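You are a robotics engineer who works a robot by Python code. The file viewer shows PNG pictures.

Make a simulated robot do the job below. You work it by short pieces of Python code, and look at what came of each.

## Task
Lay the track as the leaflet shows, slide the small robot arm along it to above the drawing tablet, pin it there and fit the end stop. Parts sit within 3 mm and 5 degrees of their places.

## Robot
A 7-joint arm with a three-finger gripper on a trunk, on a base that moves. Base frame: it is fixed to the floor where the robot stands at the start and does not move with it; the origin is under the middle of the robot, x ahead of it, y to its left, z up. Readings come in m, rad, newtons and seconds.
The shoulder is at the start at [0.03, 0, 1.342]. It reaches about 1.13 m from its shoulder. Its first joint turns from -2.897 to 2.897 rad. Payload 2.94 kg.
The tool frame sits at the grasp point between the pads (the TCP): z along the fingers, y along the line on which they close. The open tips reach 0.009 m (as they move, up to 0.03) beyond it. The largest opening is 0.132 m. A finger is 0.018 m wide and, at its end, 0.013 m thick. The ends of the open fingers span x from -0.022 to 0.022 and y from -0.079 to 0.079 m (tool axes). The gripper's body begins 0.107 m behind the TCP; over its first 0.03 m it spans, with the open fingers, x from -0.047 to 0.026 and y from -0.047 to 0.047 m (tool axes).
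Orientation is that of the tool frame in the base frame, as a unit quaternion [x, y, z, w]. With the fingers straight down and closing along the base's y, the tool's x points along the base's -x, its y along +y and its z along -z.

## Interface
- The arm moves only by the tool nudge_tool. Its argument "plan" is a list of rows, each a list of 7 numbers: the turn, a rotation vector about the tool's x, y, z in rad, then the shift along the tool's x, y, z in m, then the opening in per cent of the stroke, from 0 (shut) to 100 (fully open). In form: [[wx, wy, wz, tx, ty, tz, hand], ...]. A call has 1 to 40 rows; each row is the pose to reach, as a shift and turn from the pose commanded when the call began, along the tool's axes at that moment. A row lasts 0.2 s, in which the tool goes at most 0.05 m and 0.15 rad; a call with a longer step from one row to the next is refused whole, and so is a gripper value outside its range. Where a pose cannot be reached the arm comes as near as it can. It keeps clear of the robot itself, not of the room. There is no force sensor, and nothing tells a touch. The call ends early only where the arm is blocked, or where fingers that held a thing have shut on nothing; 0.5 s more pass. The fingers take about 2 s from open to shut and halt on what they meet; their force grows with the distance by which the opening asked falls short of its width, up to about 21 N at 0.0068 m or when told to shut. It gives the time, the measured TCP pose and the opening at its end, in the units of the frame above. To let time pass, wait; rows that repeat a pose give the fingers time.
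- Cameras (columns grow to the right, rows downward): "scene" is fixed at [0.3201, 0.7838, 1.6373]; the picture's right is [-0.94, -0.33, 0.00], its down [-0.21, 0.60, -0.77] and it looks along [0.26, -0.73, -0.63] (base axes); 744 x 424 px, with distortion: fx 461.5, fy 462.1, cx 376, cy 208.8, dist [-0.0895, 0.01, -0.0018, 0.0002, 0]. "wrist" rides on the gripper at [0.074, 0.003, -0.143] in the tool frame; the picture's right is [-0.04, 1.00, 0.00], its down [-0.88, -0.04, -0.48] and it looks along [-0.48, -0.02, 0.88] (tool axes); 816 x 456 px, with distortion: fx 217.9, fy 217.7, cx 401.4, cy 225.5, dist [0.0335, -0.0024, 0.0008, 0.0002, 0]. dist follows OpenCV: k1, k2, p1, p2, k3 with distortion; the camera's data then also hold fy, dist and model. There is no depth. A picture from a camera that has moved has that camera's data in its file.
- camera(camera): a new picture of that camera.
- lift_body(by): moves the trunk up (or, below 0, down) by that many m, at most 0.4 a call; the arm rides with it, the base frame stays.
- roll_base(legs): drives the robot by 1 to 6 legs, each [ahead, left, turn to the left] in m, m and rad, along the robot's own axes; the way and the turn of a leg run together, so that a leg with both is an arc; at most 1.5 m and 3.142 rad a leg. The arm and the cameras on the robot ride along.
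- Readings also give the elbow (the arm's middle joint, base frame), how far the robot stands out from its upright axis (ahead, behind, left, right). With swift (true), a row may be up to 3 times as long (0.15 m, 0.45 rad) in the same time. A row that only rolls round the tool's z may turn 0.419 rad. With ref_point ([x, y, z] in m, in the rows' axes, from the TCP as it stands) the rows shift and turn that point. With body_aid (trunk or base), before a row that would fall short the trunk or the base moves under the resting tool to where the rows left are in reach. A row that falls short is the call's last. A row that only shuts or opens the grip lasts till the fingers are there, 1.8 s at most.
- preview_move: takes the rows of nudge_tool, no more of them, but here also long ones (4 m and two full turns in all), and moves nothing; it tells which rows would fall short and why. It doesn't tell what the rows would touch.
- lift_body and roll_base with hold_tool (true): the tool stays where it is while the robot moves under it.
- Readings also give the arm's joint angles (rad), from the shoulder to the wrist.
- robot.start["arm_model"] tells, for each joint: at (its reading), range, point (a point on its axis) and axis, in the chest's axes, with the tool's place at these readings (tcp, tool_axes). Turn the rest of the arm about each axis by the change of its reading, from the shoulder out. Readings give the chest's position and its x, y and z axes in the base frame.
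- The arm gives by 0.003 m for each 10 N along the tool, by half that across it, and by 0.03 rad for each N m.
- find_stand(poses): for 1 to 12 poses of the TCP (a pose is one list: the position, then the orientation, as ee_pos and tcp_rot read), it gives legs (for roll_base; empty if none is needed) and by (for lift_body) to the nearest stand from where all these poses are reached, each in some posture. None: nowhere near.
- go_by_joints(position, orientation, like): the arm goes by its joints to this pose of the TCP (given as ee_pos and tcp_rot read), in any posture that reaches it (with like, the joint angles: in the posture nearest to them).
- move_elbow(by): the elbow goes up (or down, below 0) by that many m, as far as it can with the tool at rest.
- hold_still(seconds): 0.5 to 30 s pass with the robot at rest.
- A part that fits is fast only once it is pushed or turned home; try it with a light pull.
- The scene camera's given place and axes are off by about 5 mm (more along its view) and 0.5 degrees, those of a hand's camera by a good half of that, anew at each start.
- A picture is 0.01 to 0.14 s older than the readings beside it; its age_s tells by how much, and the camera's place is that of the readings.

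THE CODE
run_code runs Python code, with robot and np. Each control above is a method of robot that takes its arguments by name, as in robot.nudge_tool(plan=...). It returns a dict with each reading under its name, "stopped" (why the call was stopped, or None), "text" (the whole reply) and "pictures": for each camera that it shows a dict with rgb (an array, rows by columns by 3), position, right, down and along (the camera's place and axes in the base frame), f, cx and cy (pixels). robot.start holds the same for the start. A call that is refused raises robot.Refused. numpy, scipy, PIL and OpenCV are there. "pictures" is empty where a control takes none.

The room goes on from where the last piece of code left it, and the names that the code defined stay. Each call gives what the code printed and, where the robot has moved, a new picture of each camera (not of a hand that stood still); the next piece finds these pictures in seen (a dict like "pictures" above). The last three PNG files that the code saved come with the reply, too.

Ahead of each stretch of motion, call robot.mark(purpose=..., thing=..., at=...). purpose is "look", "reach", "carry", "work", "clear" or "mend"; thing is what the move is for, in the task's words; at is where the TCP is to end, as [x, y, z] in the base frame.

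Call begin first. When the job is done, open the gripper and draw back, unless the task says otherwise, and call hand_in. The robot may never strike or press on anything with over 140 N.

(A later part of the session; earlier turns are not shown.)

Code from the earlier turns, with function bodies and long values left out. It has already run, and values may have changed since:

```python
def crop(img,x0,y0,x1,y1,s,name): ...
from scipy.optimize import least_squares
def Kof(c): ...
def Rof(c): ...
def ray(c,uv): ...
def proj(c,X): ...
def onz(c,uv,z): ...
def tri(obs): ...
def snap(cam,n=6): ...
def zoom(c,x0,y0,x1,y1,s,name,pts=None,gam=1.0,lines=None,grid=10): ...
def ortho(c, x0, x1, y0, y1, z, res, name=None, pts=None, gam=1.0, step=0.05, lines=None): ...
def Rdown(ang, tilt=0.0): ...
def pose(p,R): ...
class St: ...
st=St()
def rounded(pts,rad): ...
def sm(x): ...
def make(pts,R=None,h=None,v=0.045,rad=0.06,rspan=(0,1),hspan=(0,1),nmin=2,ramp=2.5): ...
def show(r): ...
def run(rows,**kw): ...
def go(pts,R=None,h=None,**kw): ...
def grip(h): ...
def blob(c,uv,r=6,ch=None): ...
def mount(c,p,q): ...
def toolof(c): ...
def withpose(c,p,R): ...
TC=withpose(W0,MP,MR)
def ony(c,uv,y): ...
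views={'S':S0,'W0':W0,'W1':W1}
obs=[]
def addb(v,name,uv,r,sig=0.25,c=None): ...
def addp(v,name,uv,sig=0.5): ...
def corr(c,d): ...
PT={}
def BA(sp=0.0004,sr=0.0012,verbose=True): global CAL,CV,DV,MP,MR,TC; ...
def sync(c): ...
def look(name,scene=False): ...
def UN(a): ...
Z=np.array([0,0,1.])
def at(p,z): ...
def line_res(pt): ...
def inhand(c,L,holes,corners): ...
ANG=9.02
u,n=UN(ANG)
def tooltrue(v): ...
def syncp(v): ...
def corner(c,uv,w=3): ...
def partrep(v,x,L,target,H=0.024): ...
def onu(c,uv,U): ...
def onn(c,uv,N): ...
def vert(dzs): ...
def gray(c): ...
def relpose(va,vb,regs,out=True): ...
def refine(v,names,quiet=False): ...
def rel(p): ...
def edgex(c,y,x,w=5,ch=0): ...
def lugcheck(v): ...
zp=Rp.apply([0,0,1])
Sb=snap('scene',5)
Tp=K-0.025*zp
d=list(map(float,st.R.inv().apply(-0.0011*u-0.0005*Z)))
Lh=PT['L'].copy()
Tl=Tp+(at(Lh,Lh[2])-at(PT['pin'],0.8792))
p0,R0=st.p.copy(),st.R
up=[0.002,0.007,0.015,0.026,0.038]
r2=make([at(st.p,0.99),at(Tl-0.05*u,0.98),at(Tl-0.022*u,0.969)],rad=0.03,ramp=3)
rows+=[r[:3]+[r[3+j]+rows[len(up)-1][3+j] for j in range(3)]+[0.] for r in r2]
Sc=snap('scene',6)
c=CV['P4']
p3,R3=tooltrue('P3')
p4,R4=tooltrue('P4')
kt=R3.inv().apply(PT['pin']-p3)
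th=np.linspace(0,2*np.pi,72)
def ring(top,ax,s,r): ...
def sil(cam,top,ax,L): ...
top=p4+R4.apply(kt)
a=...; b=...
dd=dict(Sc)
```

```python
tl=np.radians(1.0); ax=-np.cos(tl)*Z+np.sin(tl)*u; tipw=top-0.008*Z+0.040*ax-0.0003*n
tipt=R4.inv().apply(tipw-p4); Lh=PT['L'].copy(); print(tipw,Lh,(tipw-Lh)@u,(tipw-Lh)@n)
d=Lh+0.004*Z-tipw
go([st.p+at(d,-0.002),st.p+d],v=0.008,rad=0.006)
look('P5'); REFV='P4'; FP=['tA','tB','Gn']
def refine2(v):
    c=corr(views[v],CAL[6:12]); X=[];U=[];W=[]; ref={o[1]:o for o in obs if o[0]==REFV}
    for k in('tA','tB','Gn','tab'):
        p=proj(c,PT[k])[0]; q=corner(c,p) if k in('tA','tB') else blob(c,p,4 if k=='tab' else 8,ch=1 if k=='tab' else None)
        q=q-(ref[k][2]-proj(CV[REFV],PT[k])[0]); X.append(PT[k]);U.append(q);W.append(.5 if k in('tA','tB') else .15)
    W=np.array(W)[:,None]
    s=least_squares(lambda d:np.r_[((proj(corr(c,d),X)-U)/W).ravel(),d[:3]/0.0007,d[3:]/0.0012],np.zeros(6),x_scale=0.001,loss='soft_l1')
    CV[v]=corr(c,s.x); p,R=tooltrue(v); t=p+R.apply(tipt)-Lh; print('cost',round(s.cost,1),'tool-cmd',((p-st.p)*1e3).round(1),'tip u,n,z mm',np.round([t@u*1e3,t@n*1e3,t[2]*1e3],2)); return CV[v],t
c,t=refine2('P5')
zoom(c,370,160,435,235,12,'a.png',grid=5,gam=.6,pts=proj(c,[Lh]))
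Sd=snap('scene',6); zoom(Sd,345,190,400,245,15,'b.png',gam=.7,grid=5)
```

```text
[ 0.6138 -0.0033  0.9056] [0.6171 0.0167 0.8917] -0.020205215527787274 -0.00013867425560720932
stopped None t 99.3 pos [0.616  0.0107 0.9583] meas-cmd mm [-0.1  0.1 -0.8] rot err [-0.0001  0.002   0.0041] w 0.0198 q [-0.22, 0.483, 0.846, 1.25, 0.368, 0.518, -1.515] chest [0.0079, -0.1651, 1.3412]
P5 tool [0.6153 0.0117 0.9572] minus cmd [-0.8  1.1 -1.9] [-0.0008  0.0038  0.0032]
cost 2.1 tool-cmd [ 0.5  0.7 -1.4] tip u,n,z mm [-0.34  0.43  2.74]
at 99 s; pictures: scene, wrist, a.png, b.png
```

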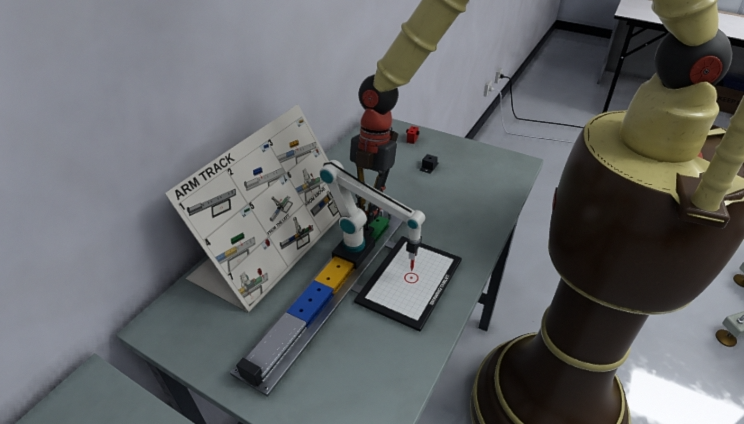

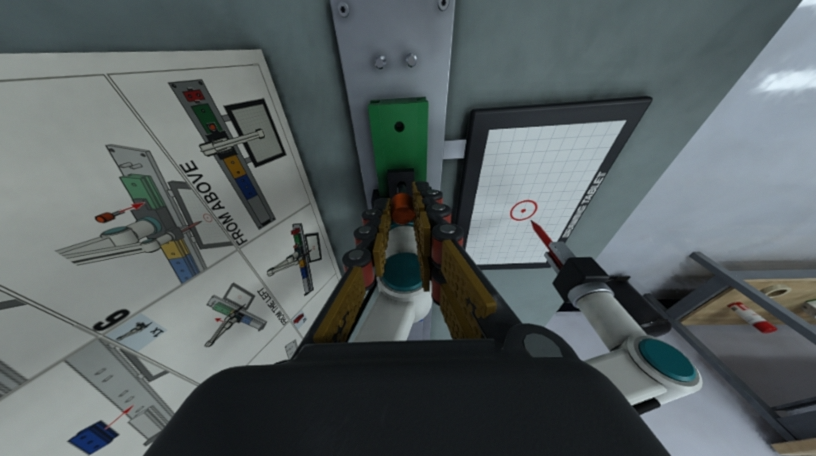

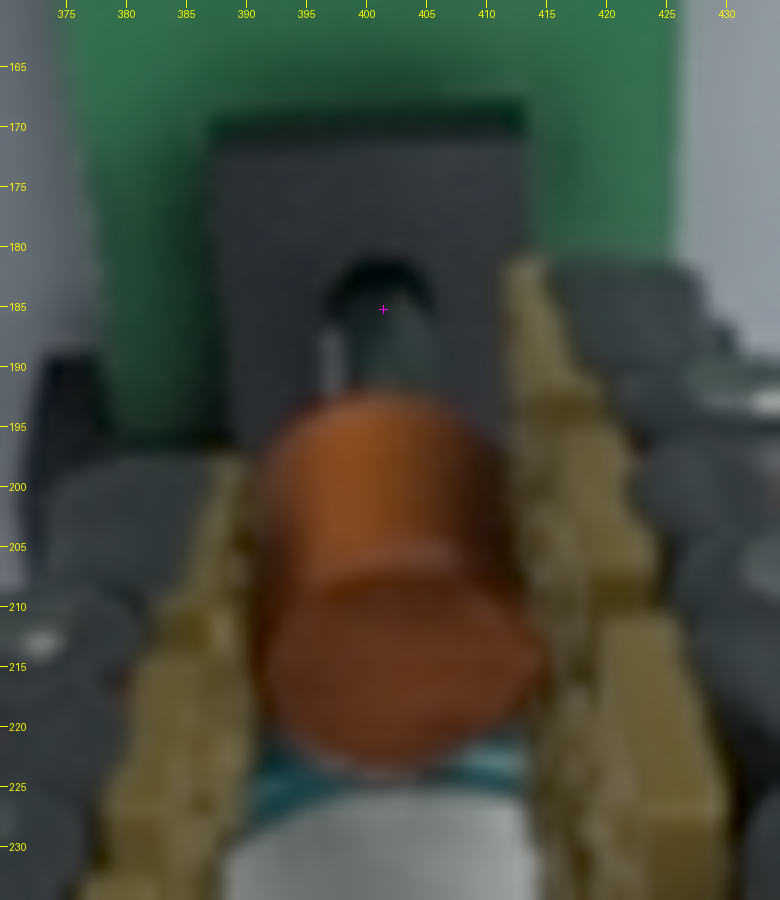

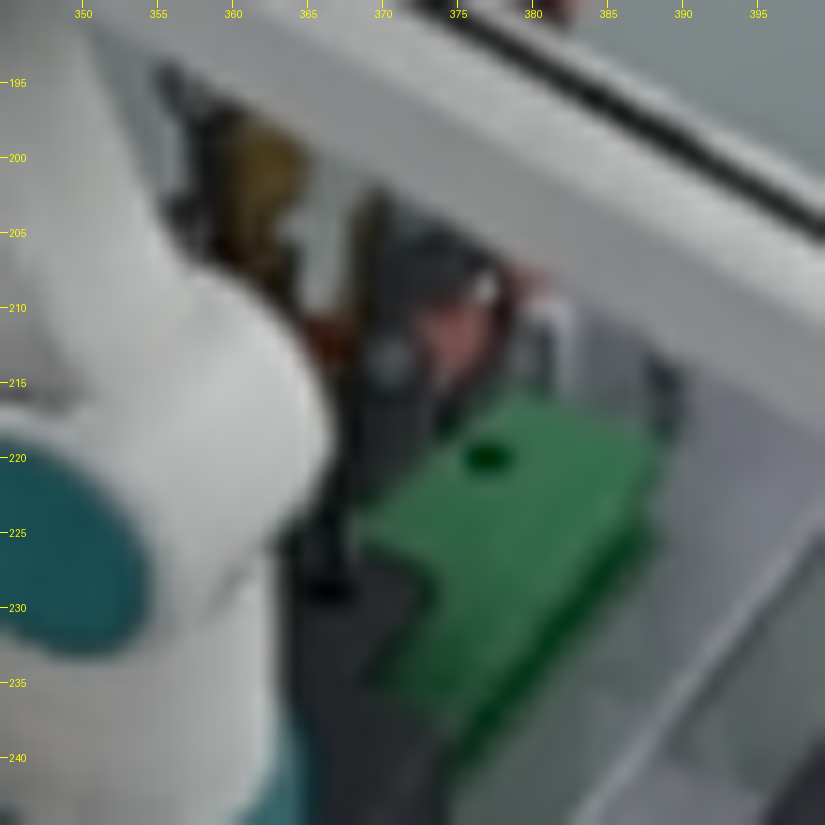

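```python
def knobv(v):
    f=views[v]['fl']; col=f[186:232,399:404].mean(1); m=np.clip((col[:,0]-col[:,1])/np.median((col[:,0]-col[:,1])[26:34]),0,1); return 186+32-.5+m[32:].sum()
k0=knobv('P5'); print(k0)
robot.mark(purpose='work',thing='pin',at=list(Tl))
ok=True
for name,dz,dl in(('P6',-0.0075,0.0002*u-0.0002*n),('P7',-0.010,0.0002*u),('P8',-0.0165,0.0002*u)):
    go([st.p+dz*Z+dl],v=0.0045,nmin=3)
    look(name); c,t=refine2(name); print('knob',knobv(name))
    if tooltrue(name)[0][2]-st.p[2]>0.0015 or abs(knobv(name)-k0)>1.0: break
zoom(c,370,160,435,235,12,'a.png',grid=5,gam=.6,pts=proj(c,[Lh]))
```

```text
222.97095274980634
stopped None t 100.5 pos [0.6165 0.0112 0.9514] meas-cmd mm [ 0.6  0.4 -0.2] rot err [-0.0001  0.002   0.0041] w 0.0198 q [-0.222, 0.496, 0.85, 1.243, 0.374, 0.508, -1.52] chest [0.0078, -0.1652, 1.3412]
P6 tool [0.6156 0.012  0.9506] minus cmd [-0.3  1.2 -1. ] [-0.0011  0.0016  0.0016]
cost 0.4 tool-cmd [ 0.2  1.  -0.7] tip u,n,z mm [ 0.12  0.05 -4.13]
knob 222.5669710806697
stopped None t 101.5 pos [0.616  0.013  0.9413] meas-cmd mm [ 0.1  2.  -0.3] rot err [0.     0.0021 0.0026] w 0.0198 q [-0.222, 0.517, 0.853, 1.229, 0.38, 0.499, -1.525] chest [0.0075, -0.1652, 1.3412]
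P7 tool [0.6167 0.0113 0.9409] minus cmd [ 0.7  0.3 -0.6] [-0.0018  0.002  -0.0002]
cost 1.1 tool-cmd [ 0.6  1.1 -0.6] tip u,n,z mm [  0.4    0.37 -14.01]
knob 223.0276073619632
stopped None t 103.0 pos [0.6157 0.0122 0.9283] meas-cmd mm [-0.3  1.   3.2] rot err [0.0012 0.0005 0.0039] w 0.0198 q [-0.222, 0.539, 0.86, 1.213, 0.393, 0.483, -1.539] chest [0.0078, -0.1654, 1.3413]
P8 tool [0.6153 0.0125 0.9265] minus cmd [-0.7  1.3  1.4] [-0.0003  0.002   0.0004]
cost 1.5 tool-cmd [0.4 1.  1.7] tip u,n,z mm [  0.59   0.2  -28.2 ]
knob 223.30286738351253
at 103 s; pictures: scene, wrist, a.png
```

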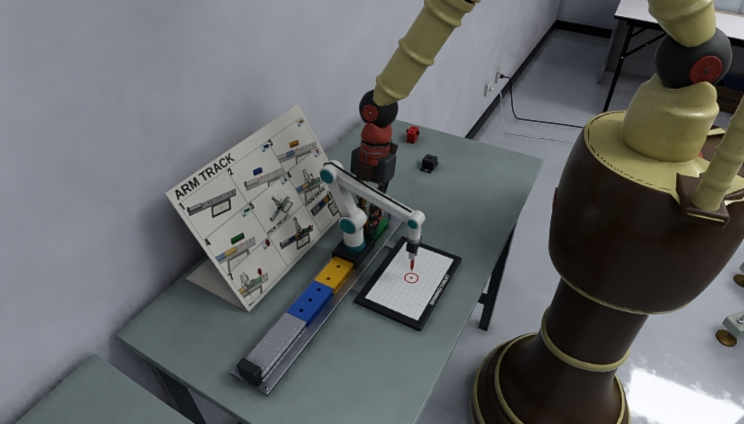

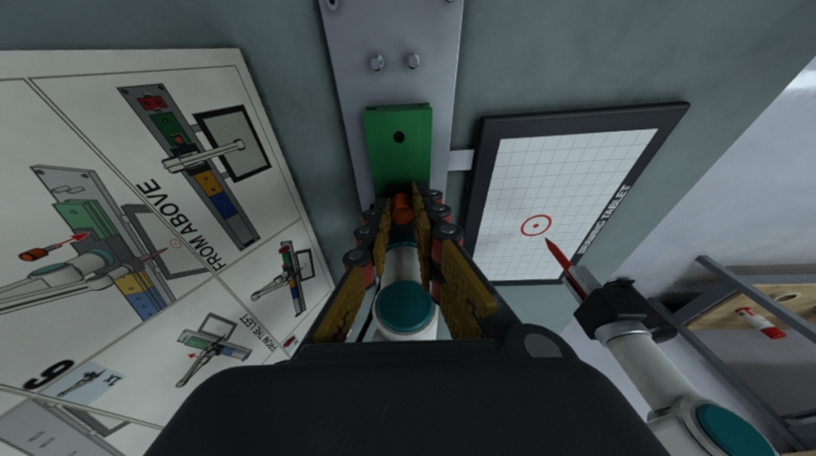

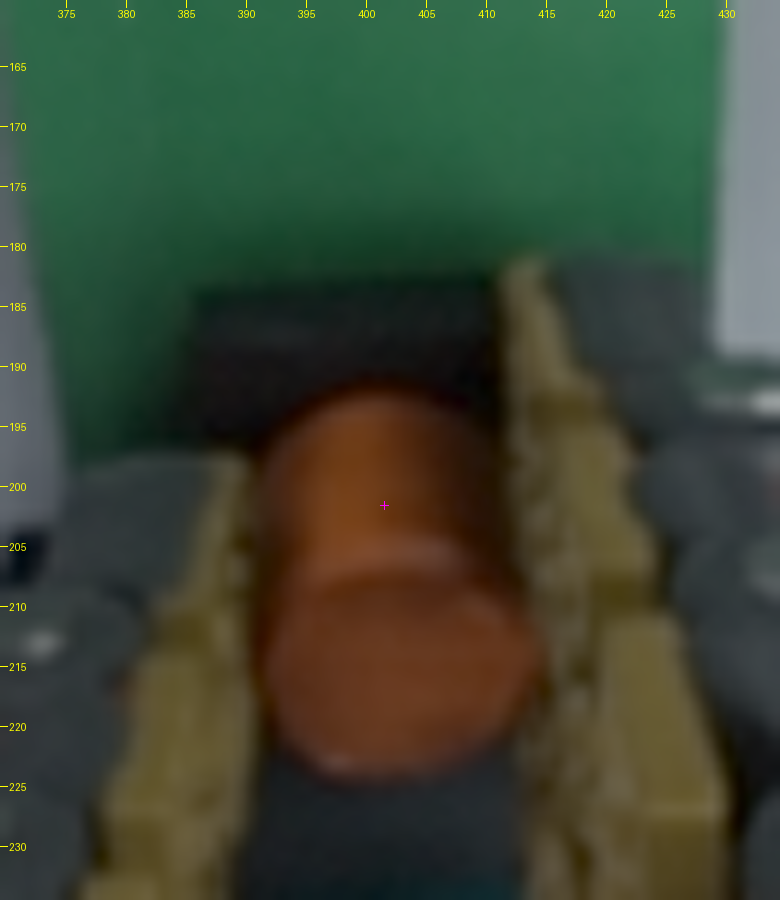

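```python
robot.mark(purpose='clear',thing='pin',at=list(st.p-0.05*zp))
dz=list(map(float,st.R.inv().apply([0,0,0.002])))
run([[0,0,0]+dz+[0.],[0,0,0]+dz+[32.]])
assert st.r['width']>0.038
for v in('P5','P6','P7','P8'): views.pop(v)
Rc=(PT['r1']+PT['r2'])/2; d=PT['r2']-PT['r1']; ar=90+np.degrees(np.arctan2(d[0],d[1])); print(Rc,ar)
robot.mark(purpose='reach',thing='end stop',at=list(at(Rc,0.885)))
st.p=st.p+np.array([0.0002,0.0009,0])
go([st.p-0.065*zp-0.005*u,at(Rc,0.98),at(Rc,0.93)],Rdown(90.7),55,rad=[0.04,0.04],rspan=(0.15,0.92),hspan=(0.2,0.8),ramp=3)
c=look('R1')
for k in('r1','r2'): print(proj(c,PT[k])[0],addb('R1',k,proj(c,PT[k])[0],8))
Se=snap('scene',5); zoom(Se,300,190,450,310,8,'b.png',gam=.7)
```

```text
stopped None t 104.1 pos [0.6156 0.0125 0.928 ] meas-cmd mm [-0.4  1.3  0.9] rot err [0.     0.0021 0.0026] w 0.0421 q [-0.222, 0.541, 0.86, 1.211, 0.391, 0.485, -1.538] chest [0.0078, -0.1651, 1.3412]
[ 0.6503 -0.494   0.8858] 90.62601170202115
stopped None t 109.8 pos [ 0.6491 -0.4955  0.9314] meas-cmd mm [-1.2 -1.5  1.4] rot err [-0.002   0.002  -0.0018] w 0.073 q [0.483, 0.81, 0.613, 0.998, 0.0, 0.712, -0.473] chest [0.007, -0.1709, 1.3408]
R1 tool [ 0.6488 -0.4932  0.9301] minus cmd [-1.5  0.8  0.1] [-0.0028  0.0005 -0.0015]
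[388.245  202.3795] [389.0685 201.6675]
[414.2062 201.1374] [415.0165 200.3038]
at 110 s; pictures: scene, wrist, b.png
```

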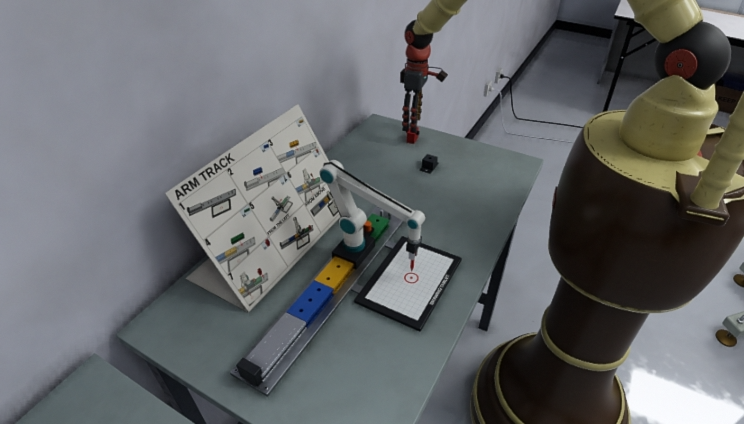

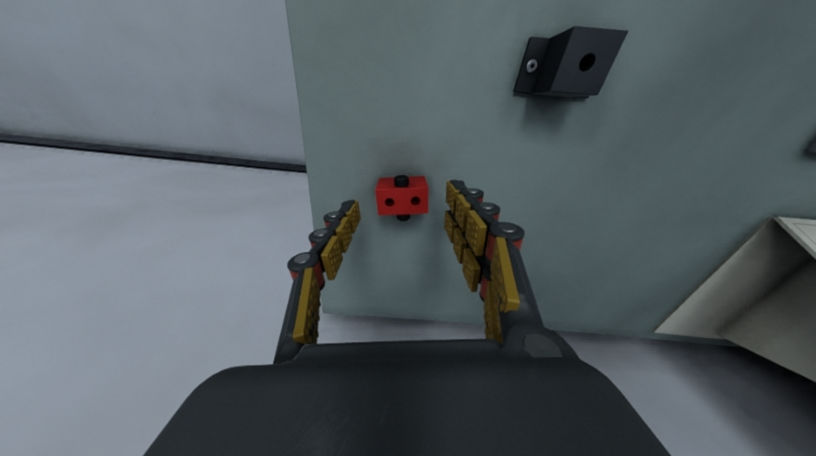

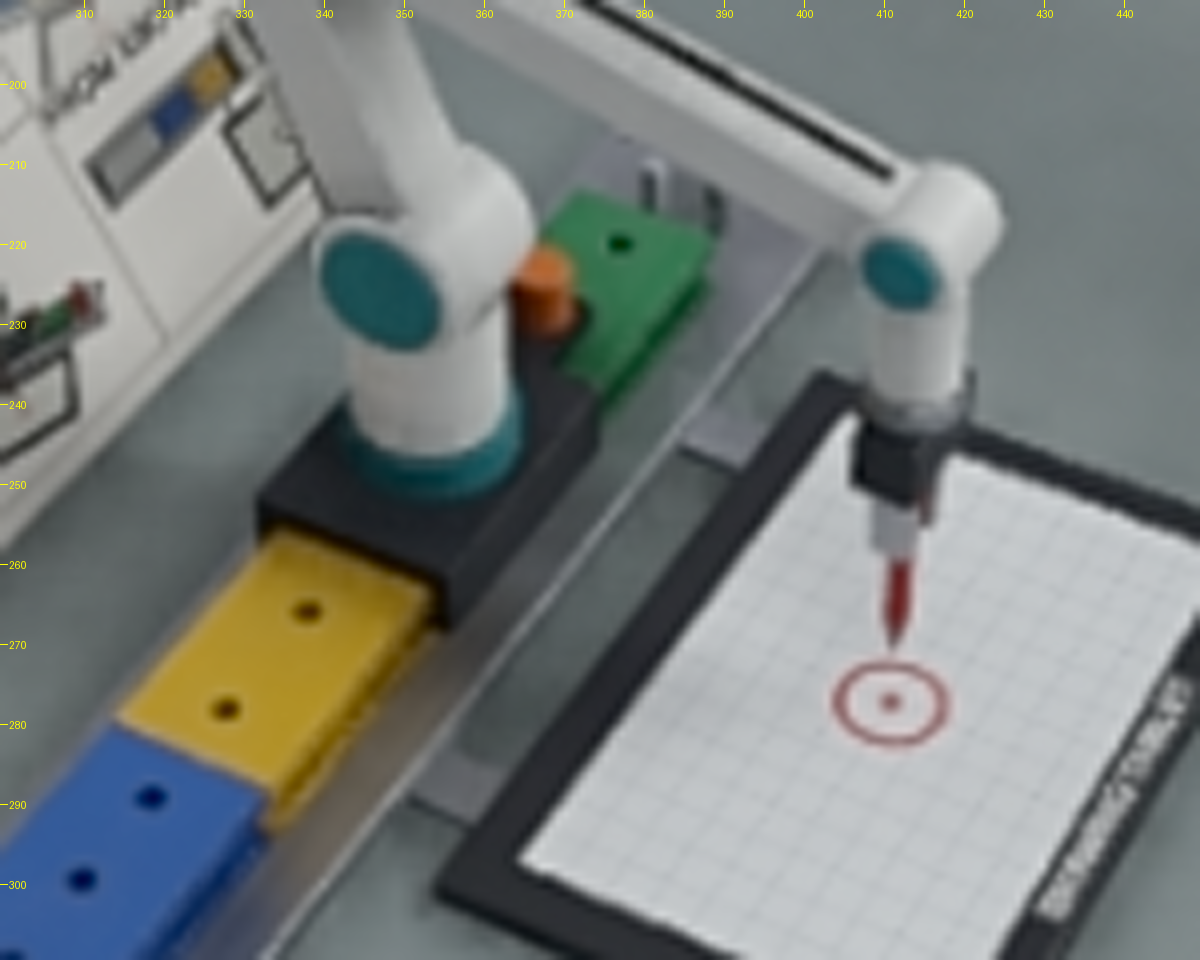

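```python
st.p=st.p+np.array([-0.0006,-0.0004,0.0004])
go([at(Rc,0.885)],v=0.017)
c=look('R2')
hr=[]
for k in('r1','r2'): hr.append(addb('R2',k,proj(c,PT[k])[0],9)); print(proj(c,PT[k])[0],hr[-1])
grip(0)
c=snap('wrist',3); hr=[blob(c,p,9) for p in hr]; print(hr)
zoom(c,355,175,450,260,11,'a.png',grid=5,gam=.7)
```

```text
stopped None t 111.2 pos [ 0.6503 -0.4944  0.8849] meas-cmd mm [-0.  -0.4 -0.1] rot err [-0.     -0.     -0.0018] w 0.073 q [0.483, 0.901, 0.611, 0.948, 0.0, 0.677, -0.473] chest [0.0071, -0.171, 1.3408]
R2 tool [ 0.6497 -0.4941  0.8849] minus cmd [-0.6 -0.1 -0.1] [-0.0008  0.0011 -0.001 ]
[385.7903 224.6321] [384.9629 225.1686]
[418.2624 223.1585] [417.6085 223.6703]
stopped None t 112.7 pos [ 0.65  -0.494  0.885] meas-cmd mm [-0.3  0.   0. ] rot err [ 0.002   0.004  -0.0038] w 0.0475 q [0.483, 0.901, 0.611, 0.948, 0.0, 0.679, -0.471] chest [0.0071, -0.1711, 1.3408]
[array([385.4421, 224.8067]), array([418.0955, 223.2182])]
at 113 s; pictures: scene, wrist, a.png
```

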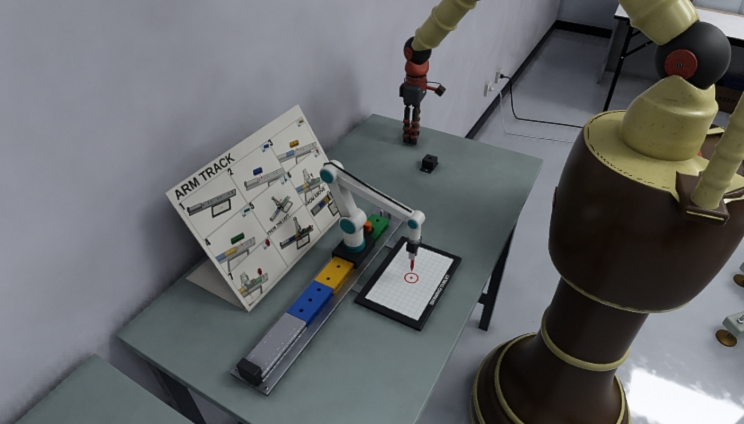

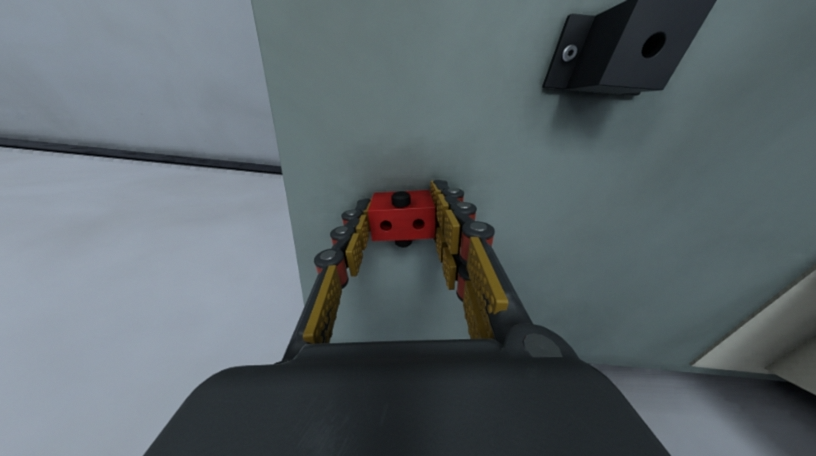

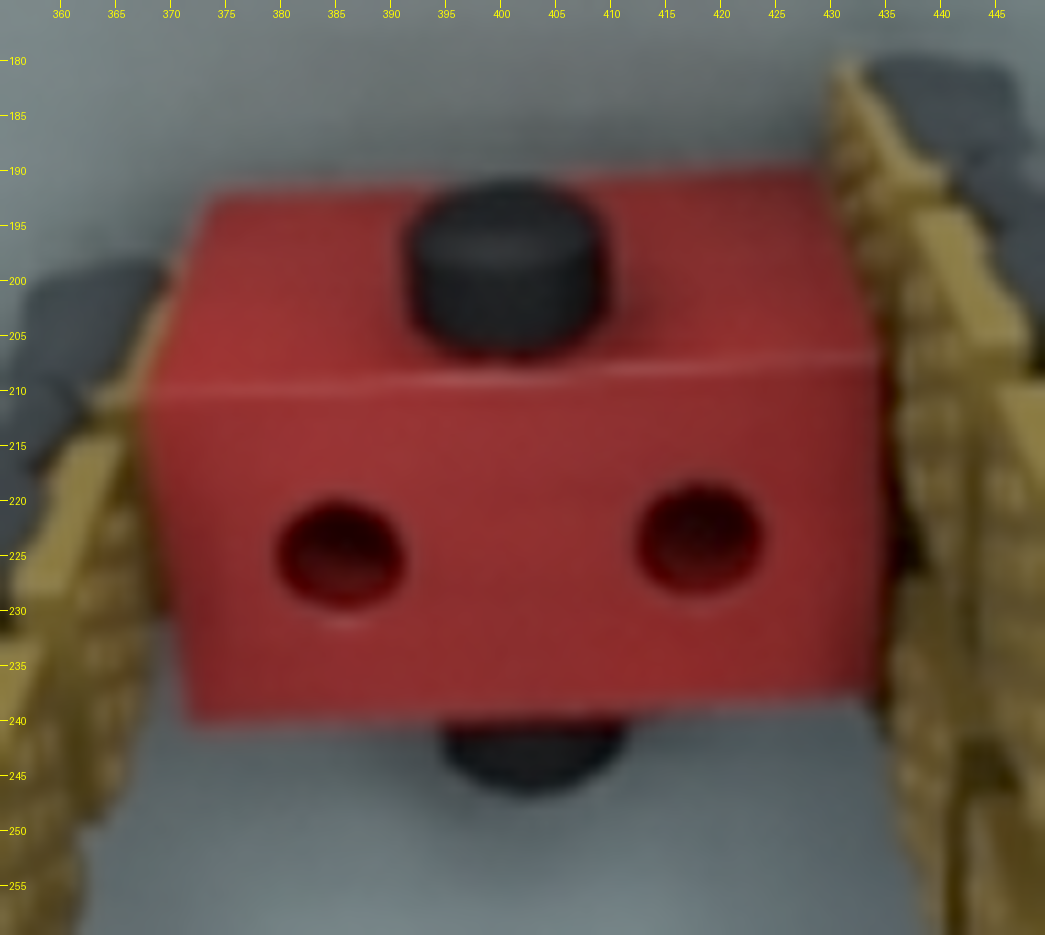

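```python
addp('P4','s1',(382.2,88.3),1.5); obs.pop()
BA(sp=0.0007,sr=0.0014,verbose=False)
p,R=tooltrue('R2'); zt=R.inv().apply((PT['r1']+PT['r2'])/2-p)[2]
ht=np.array([onz(TC,q,zt) for q in hr]); print(ht,np.linalg.norm(ht[0]-ht[1]))
e=ray(TC,(400.5,190.6)); Hb=(TC['position']+e*(ht[:,0].mean()+0.013-TC['position'][0])/e[0])[2]; print('bottom z in tool',Hb)
hbot=ht+np.array([0,0,0.0385])
Sc_=(PT['s1']+PT['s2'])/2; print(PT['s1'],PT['s2'])
T=Sc_+ht[:,0].mean()*u+ht[:,1].mean()*n
robot.mark(purpose='carry',thing='end stop',at=list(at(T,0.895)))
go([at(st.p,0.955),at(T,0.955),at(T,0.9195)],Rdown(ANG),rad=0.04,rspan=(0.08,0.9),ramp=4)
c=look('R3'); print([blob(c,p,9) for p in hr])
zoom(c,330,130,480,320,6,'a.png',gam=.7,pts=proj(c,[PT['s1'],PT['s2'],PT['Gn']]))
```

```text
cost 40.74892050929981 n 291 scene [ 0.0006  0.007  -0.0054 -0.0015 -0.0051 -0.0095] hand [ 0.0007 -0.0008 -0.0012  0.0007 -0.005   0.0053]
[[-0.0007 -0.012  -0.0011]
 [-0.0005  0.012  -0.0011]] 0.02403082475293719
bottom z in tool 0.03533232788021473
[ 0.614  -0.081   0.8762] [ 0.5902 -0.0771  0.8762]
stopped None t 118.2 pos [ 0.6028 -0.0795  0.9184] meas-cmd mm [ 0.8  0.1 -1.1] rot err [-0.0043 -0.0011 -0.0011] w 0.0475 q [-0.155, 0.564, 0.785, 1.318, -0.007, 0.469, -1.253] chest [0.007, -0.1656, 1.3405]
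R3 tool [ 0.6027 -0.0796  0.9189] minus cmd [ 0.7  0.  -0.6] [-0.0044  0.0006 -0.0002]
[array([385.7944, 225.0199]), array([418.7049, 223.2979])]
at 118 s; pictures: scene, wrist, a.png
```

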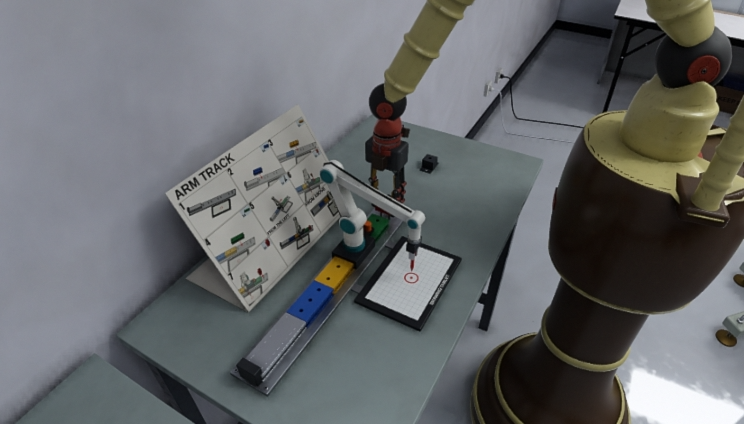

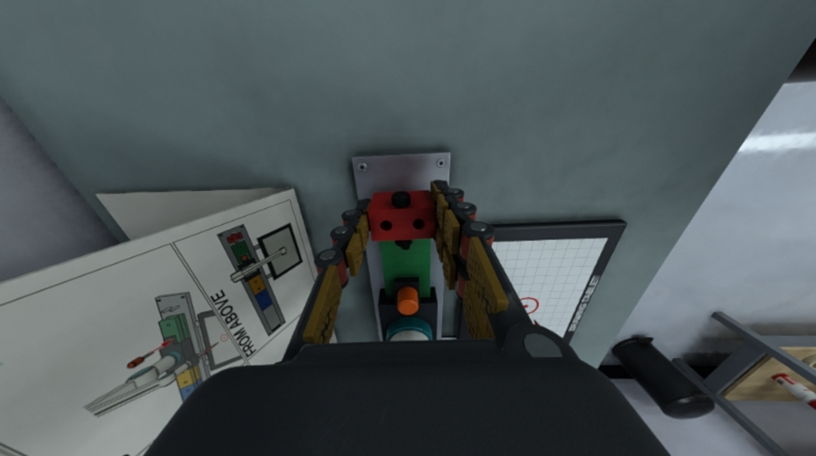

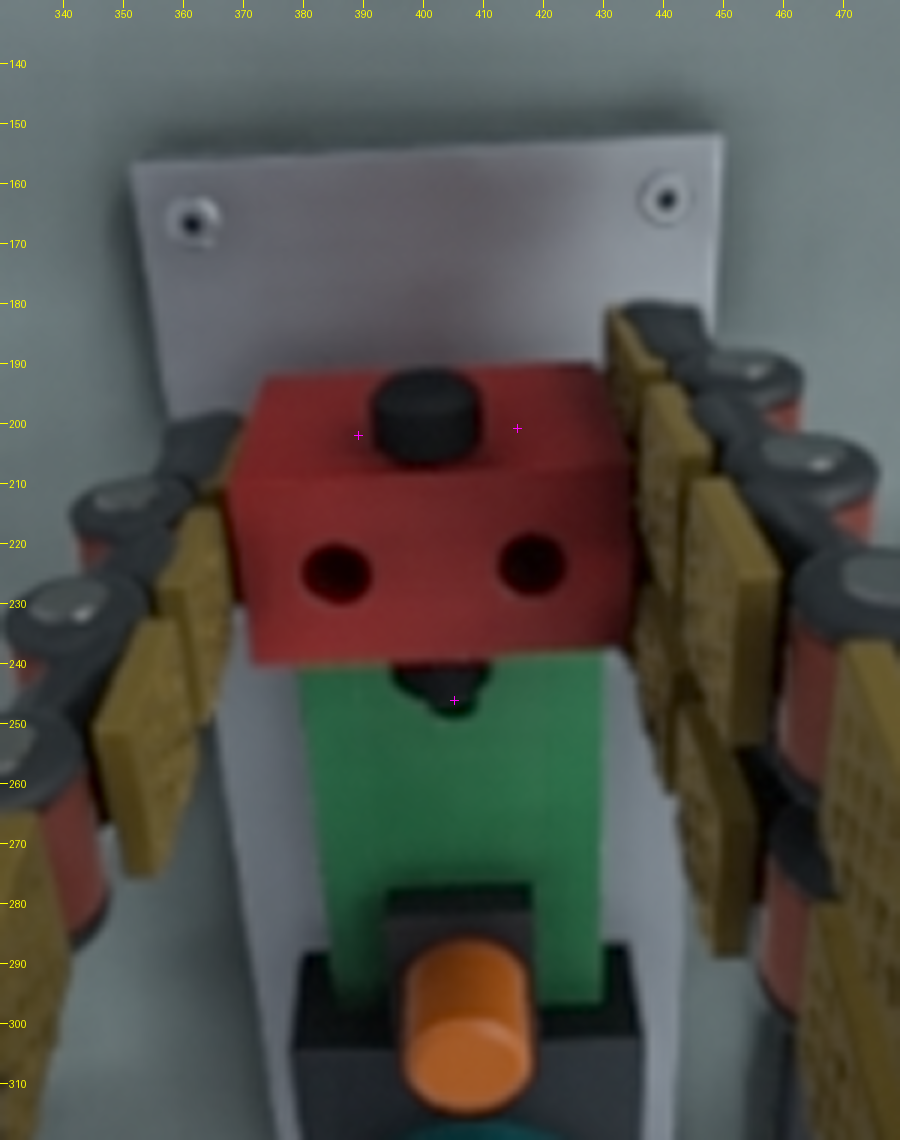

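```python
zoom(CV['G3'],325,0,465,90,9,'a.png',grid=5)
zoom(CV['P4'],335,20,455,105,10,'b.png',grid=5,pts=proj(CV['P4'],[PT['s1'],PT['s2']]))
print(proj(CV['P4'],[PT['s1'],PT['s2']]))
print(blob(c,(361.4,166.6),3.2),blob(c,(440.5,162.7),3.2))
```

```text
[[381.9409  89.6947]
 [410.2502  88.1932]]
[361.5891 167.015 ] [440.6851 162.8439]
at 118 s; pictures: a.png, b.png
```

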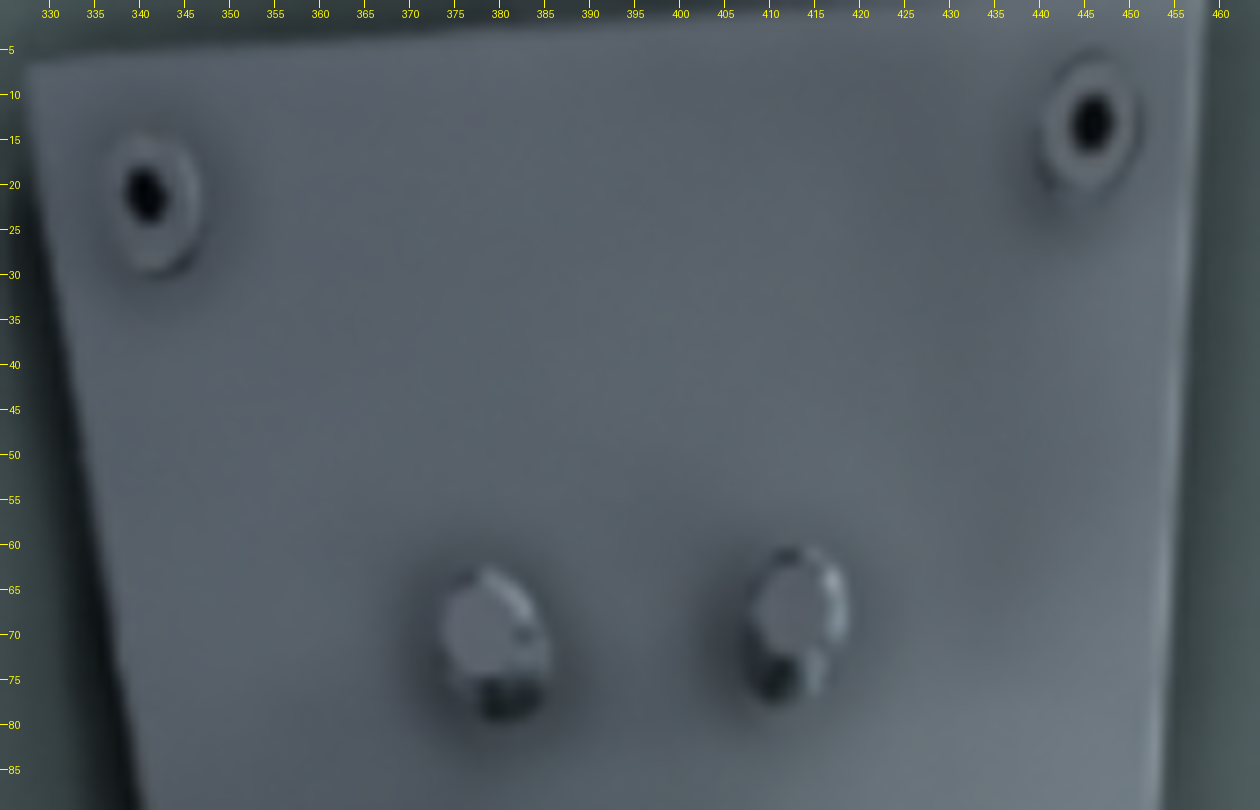

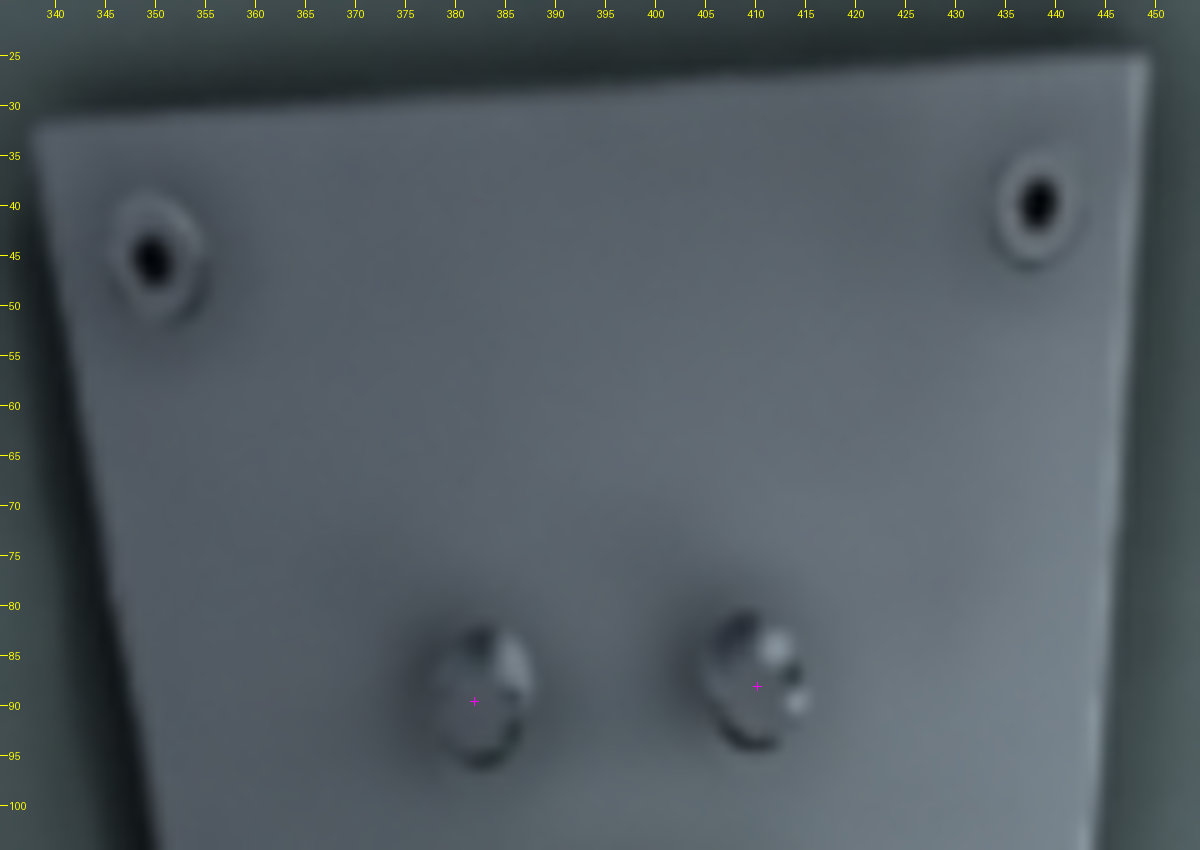

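```python
addb('G3','k1',(340.7,21.3),5,.25); addb('G3','k2',(445.9,13.3),5,.25); addb('P4','k1',(349.8,45.5),4,.25); addb('P4','k2',(438.3,39.8),4,.25)
addp('R3','k1',(361.5,166.8),.25); addp('R3','k2',(440.65,162.8),.25); addp('T1','k1',(396.3,234.3),.5)
addp('P4','s1',(382.0,90.2),.4); addp('P4','s2',(410.4,88.7),.4)
q=corner(c,proj(c,PT['tB'])[0]); print(proj(c,PT['tB']),q); addp('R3','tB',q,.7)
BA(sp=0.0007,sr=0.0014,verbose=False)
def stoprep(v):
    p,R=tooltrue(v); out=[]
    for hb_,k in zip(hbot,('s1','s2')):
        d=p+R.apply(hb_)-PT[k]; out.append(d); print(k,'u,n,z mm',np.round([d@u*1e3,d@n*1e3,d[2]*1e3],2))
    print('tool-cmd',((p-st.p)*1e3).round(1)); return np.mean(out,0)
d=stoprep('R3')
```

```text
[[607.5381 237.3739]] [607.4677 237.6096]
cost 41.98586820960767 n 305 scene [ 0.0007  0.0071 -0.0053 -0.0014 -0.0052 -0.0094] hand [ 0.0008 -0.0008 -0.0012  0.0005 -0.0051  0.0053]
s1 u,n,z mm [-0.17  0.64  5.15]
s2 u,n,z mm [-0.39  0.71  5.15]
tool-cmd [ 0.6 -0.  -0.6]
at 118 s; pictures: none, as the robot has not moved
```

```python
def refine3(v):
    c=corr(views[v],CAL[6:12]); X=[];U=[];W=[]
    for k in('k1','k2','tB'):
        p=proj(c,PT[k])[0]; U.append(corner(c,p) if k=='tB' else blob(c,p,3.5)); X.append(PT[k]); W.append(.7 if k=='tB' else .2)
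    W=np.array(W)[:,None]
    s=least_squares(lambda d:np.r_[((proj(corr(c,d),X)-U)/W).ravel(),d[:3]/0.0007,d[3:]/0.0012],np.zeros(6),x_scale=0.001,loss='soft_l1')
    CV[v]=corr(c,s.x); return CV[v]
hr=[blob(c,p,9) for p in hr]
d=0.0003*u-0.0006*n
go([st.p+d-0.0015*Z,st.p+d-0.011*Z],v=0.0035,nmin=5,rad=0.001)
look('R4'); c=refine3('R4'); stoprep('R4'); h=[blob(c,p,9) for p in hr]; print(h)
if tooltrue('R4')[0][2]-st.p[2]<0.0015 and np.abs(np.array(h)-hr).max()<1.0:
    robot.mark(purpose='work',thing='end stop',at=list(at(T,0.895)))
    go([at(st.p,0.8885)],v=0.005)
    look('R5'); c=refine3('R5'); stoprep('R5'); print([blob(c,p,9) for p in hr])
zoom(c,330,130,480,340,5,'a.png',gam=.7)
```

```text
stopped None t 119.6 pos [ 0.6009 -0.0781  0.9083] meas-cmd mm [-0.6  1.1 -0.2] rot err [-0.0069  0.002  -0.0011] w 0.0475 q [-0.161, 0.583, 0.789, 1.306, -0.016, 0.457, -1.241] chest [0.0071, -0.166, 1.3405]
R4 tool [ 0.6015 -0.0786  0.9082] minus cmd [ 0.   0.6 -0.3] [-0.0063 -0.0015 -0.0004]
s1 u,n,z mm [ 0.23 -0.45 -5.18]
s2 u,n,z mm [ 0.01 -0.37 -5.23]
tool-cmd [0.1 0.2 0. ]
[array([385.761 , 225.0357]), array([418.6931, 223.3127])]
stopped None t 121.1 pos [ 0.6017 -0.0785  0.8948] meas-cmd mm [0.2 0.7 6.3] rot err [-0.0056  0.0004  0.0017] w 0.0479 q [-0.159, 0.62, 0.789, 1.281, -0.009, 0.45, -1.25] chest [0.0052, -0.1656, 1.3416]
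R5 tool [ 0.6018 -0.079   0.8932] minus cmd [0.3 0.2 4.7] [-0.0054 -0.0001  0.0011]
s1 u,n,z mm [  0.27   0.37 -19.17]
s2 u,n,z mm [  0.03   0.45 -19.18]
tool-cmd [1.  0.1 6. ]
[array([385.6936, 224.9781]), array([418.658 , 223.2861])]
at 121 s; pictures: scene, wrist, a.png
```

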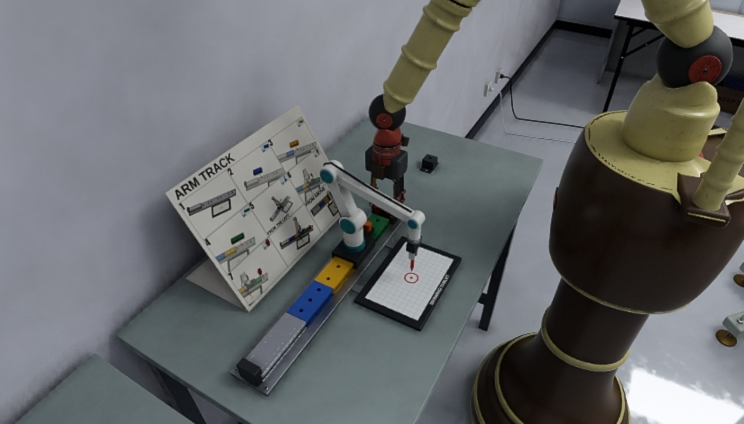

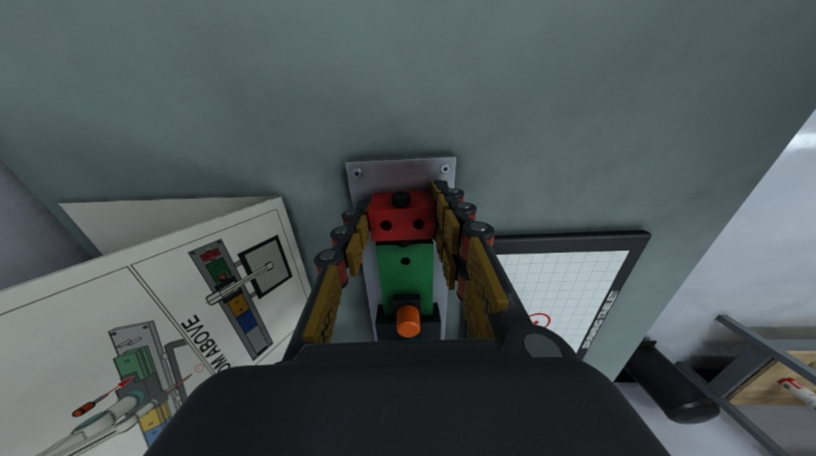

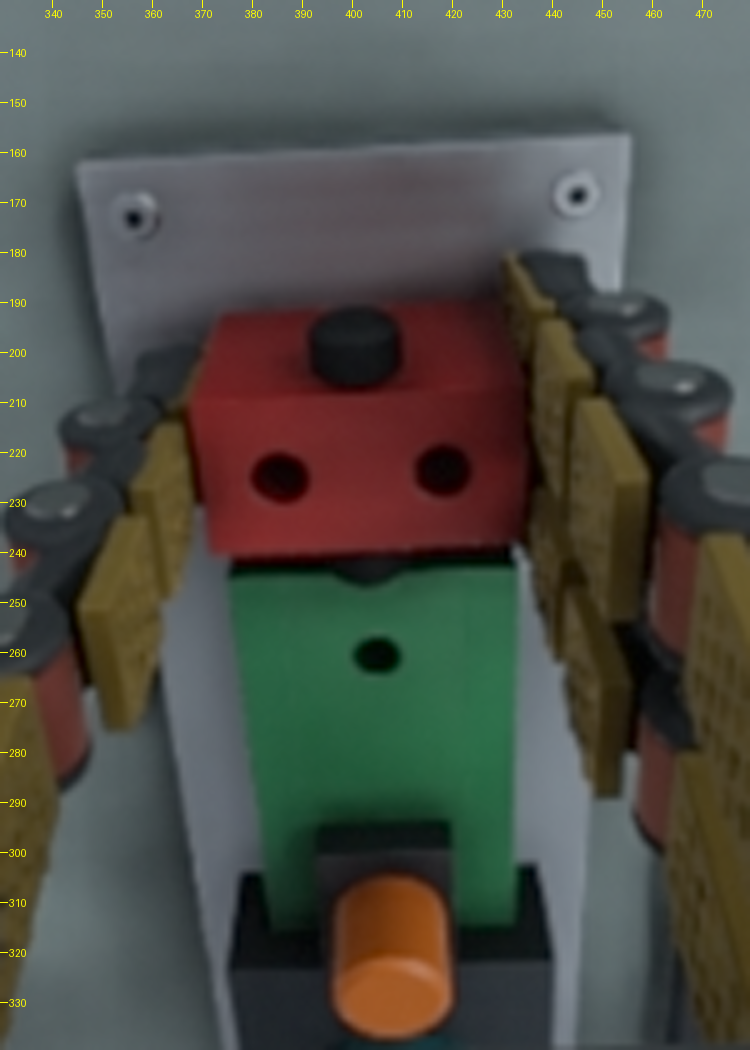

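```python
Tend2=at(st.p-0.14*u-0.05*n,1.03)
robot.mark(purpose='clear',thing='end stop',at=list(Tend2))
dz=list(map(float,st.R.inv().apply([0,0,0.005])))
run([[0,0,0]+dz+[0.],[0,0,0]+dz+[55.]])
assert st.r['width']>0.068
go([at(st.p,1.0),Tend2],None,100,rad=0.05,hspan=(0.3,1.0))
c=look('F1')
Sf=snap('scene',6); zoom(Sf,270,180,460,340,7,'a.png',gam=.7,pts=proj(CV['S'],[at(PT['s1'],.8955),at(PT['s2'],.8955),at(PT['L'],.9118),at(PT['tab'],.880)]))
zoom(c,310,210,470,345,8,'b.png',gam=.7,pts=proj(c,[at(PT['s1'],.8955),at(PT['s2'],.8955),at(PT['L'],.9118),PT['Gn']]))
for nm,P_ in(('green',PT['p6top']),('yellow mid',(PT['p3top']+PT['p4top'])/2),('yellow',PT['p3top']),('blue',PT['p2top']),('blue mid',(PT['p1top']+PT['p2top'])/2),('blue',PT['p1top'])):
    X=at(P_,0.8812); e=onz(CV['S'],blob(Sf,proj(CV['S'],X)[0],3.3),0.8812)-X; print(nm,np.round([e@u*1e3,e@n*1e3],1))
```

```text
stopped None t 122.2 pos [ 0.6027 -0.0791  0.8937] meas-cmd mm [1.2 0.1 0.2] rot err [-0.0056  0.0004  0.0017] w 0.0721 q [-0.157, 0.616, 0.791, 1.285, -0.01, 0.445, -1.248] chest [0.0065, -0.1666, 1.3405]
stopped None t 124.2 pos [ 0.5307 -0.2076  1.0285] meas-cmd mm [ 0.5  2.1 -1.5] rot err [ 0.0043  0.0011 -0.0039] w 0.132 q [0.082, 0.218, 0.803, 1.614, 0.009, 0.501, -1.501] chest [0.0065, -0.1682, 1.3404]
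F1 tool [ 0.5299 -0.2081  1.0282] minus cmd [-0.2  1.6 -1.8] [ 0.0027  0.0018 -0.0042]
green [ 0.3 -0.3]
yellow mid [-1.  0.]
yellow [-1.2 -0.1]
blue [-0.8 -0.2]
blue mid [-0.5 -0.2]
blue [-0.7  0. ]
at 124 s; pictures: scene, wrist, a.png, b.png
```

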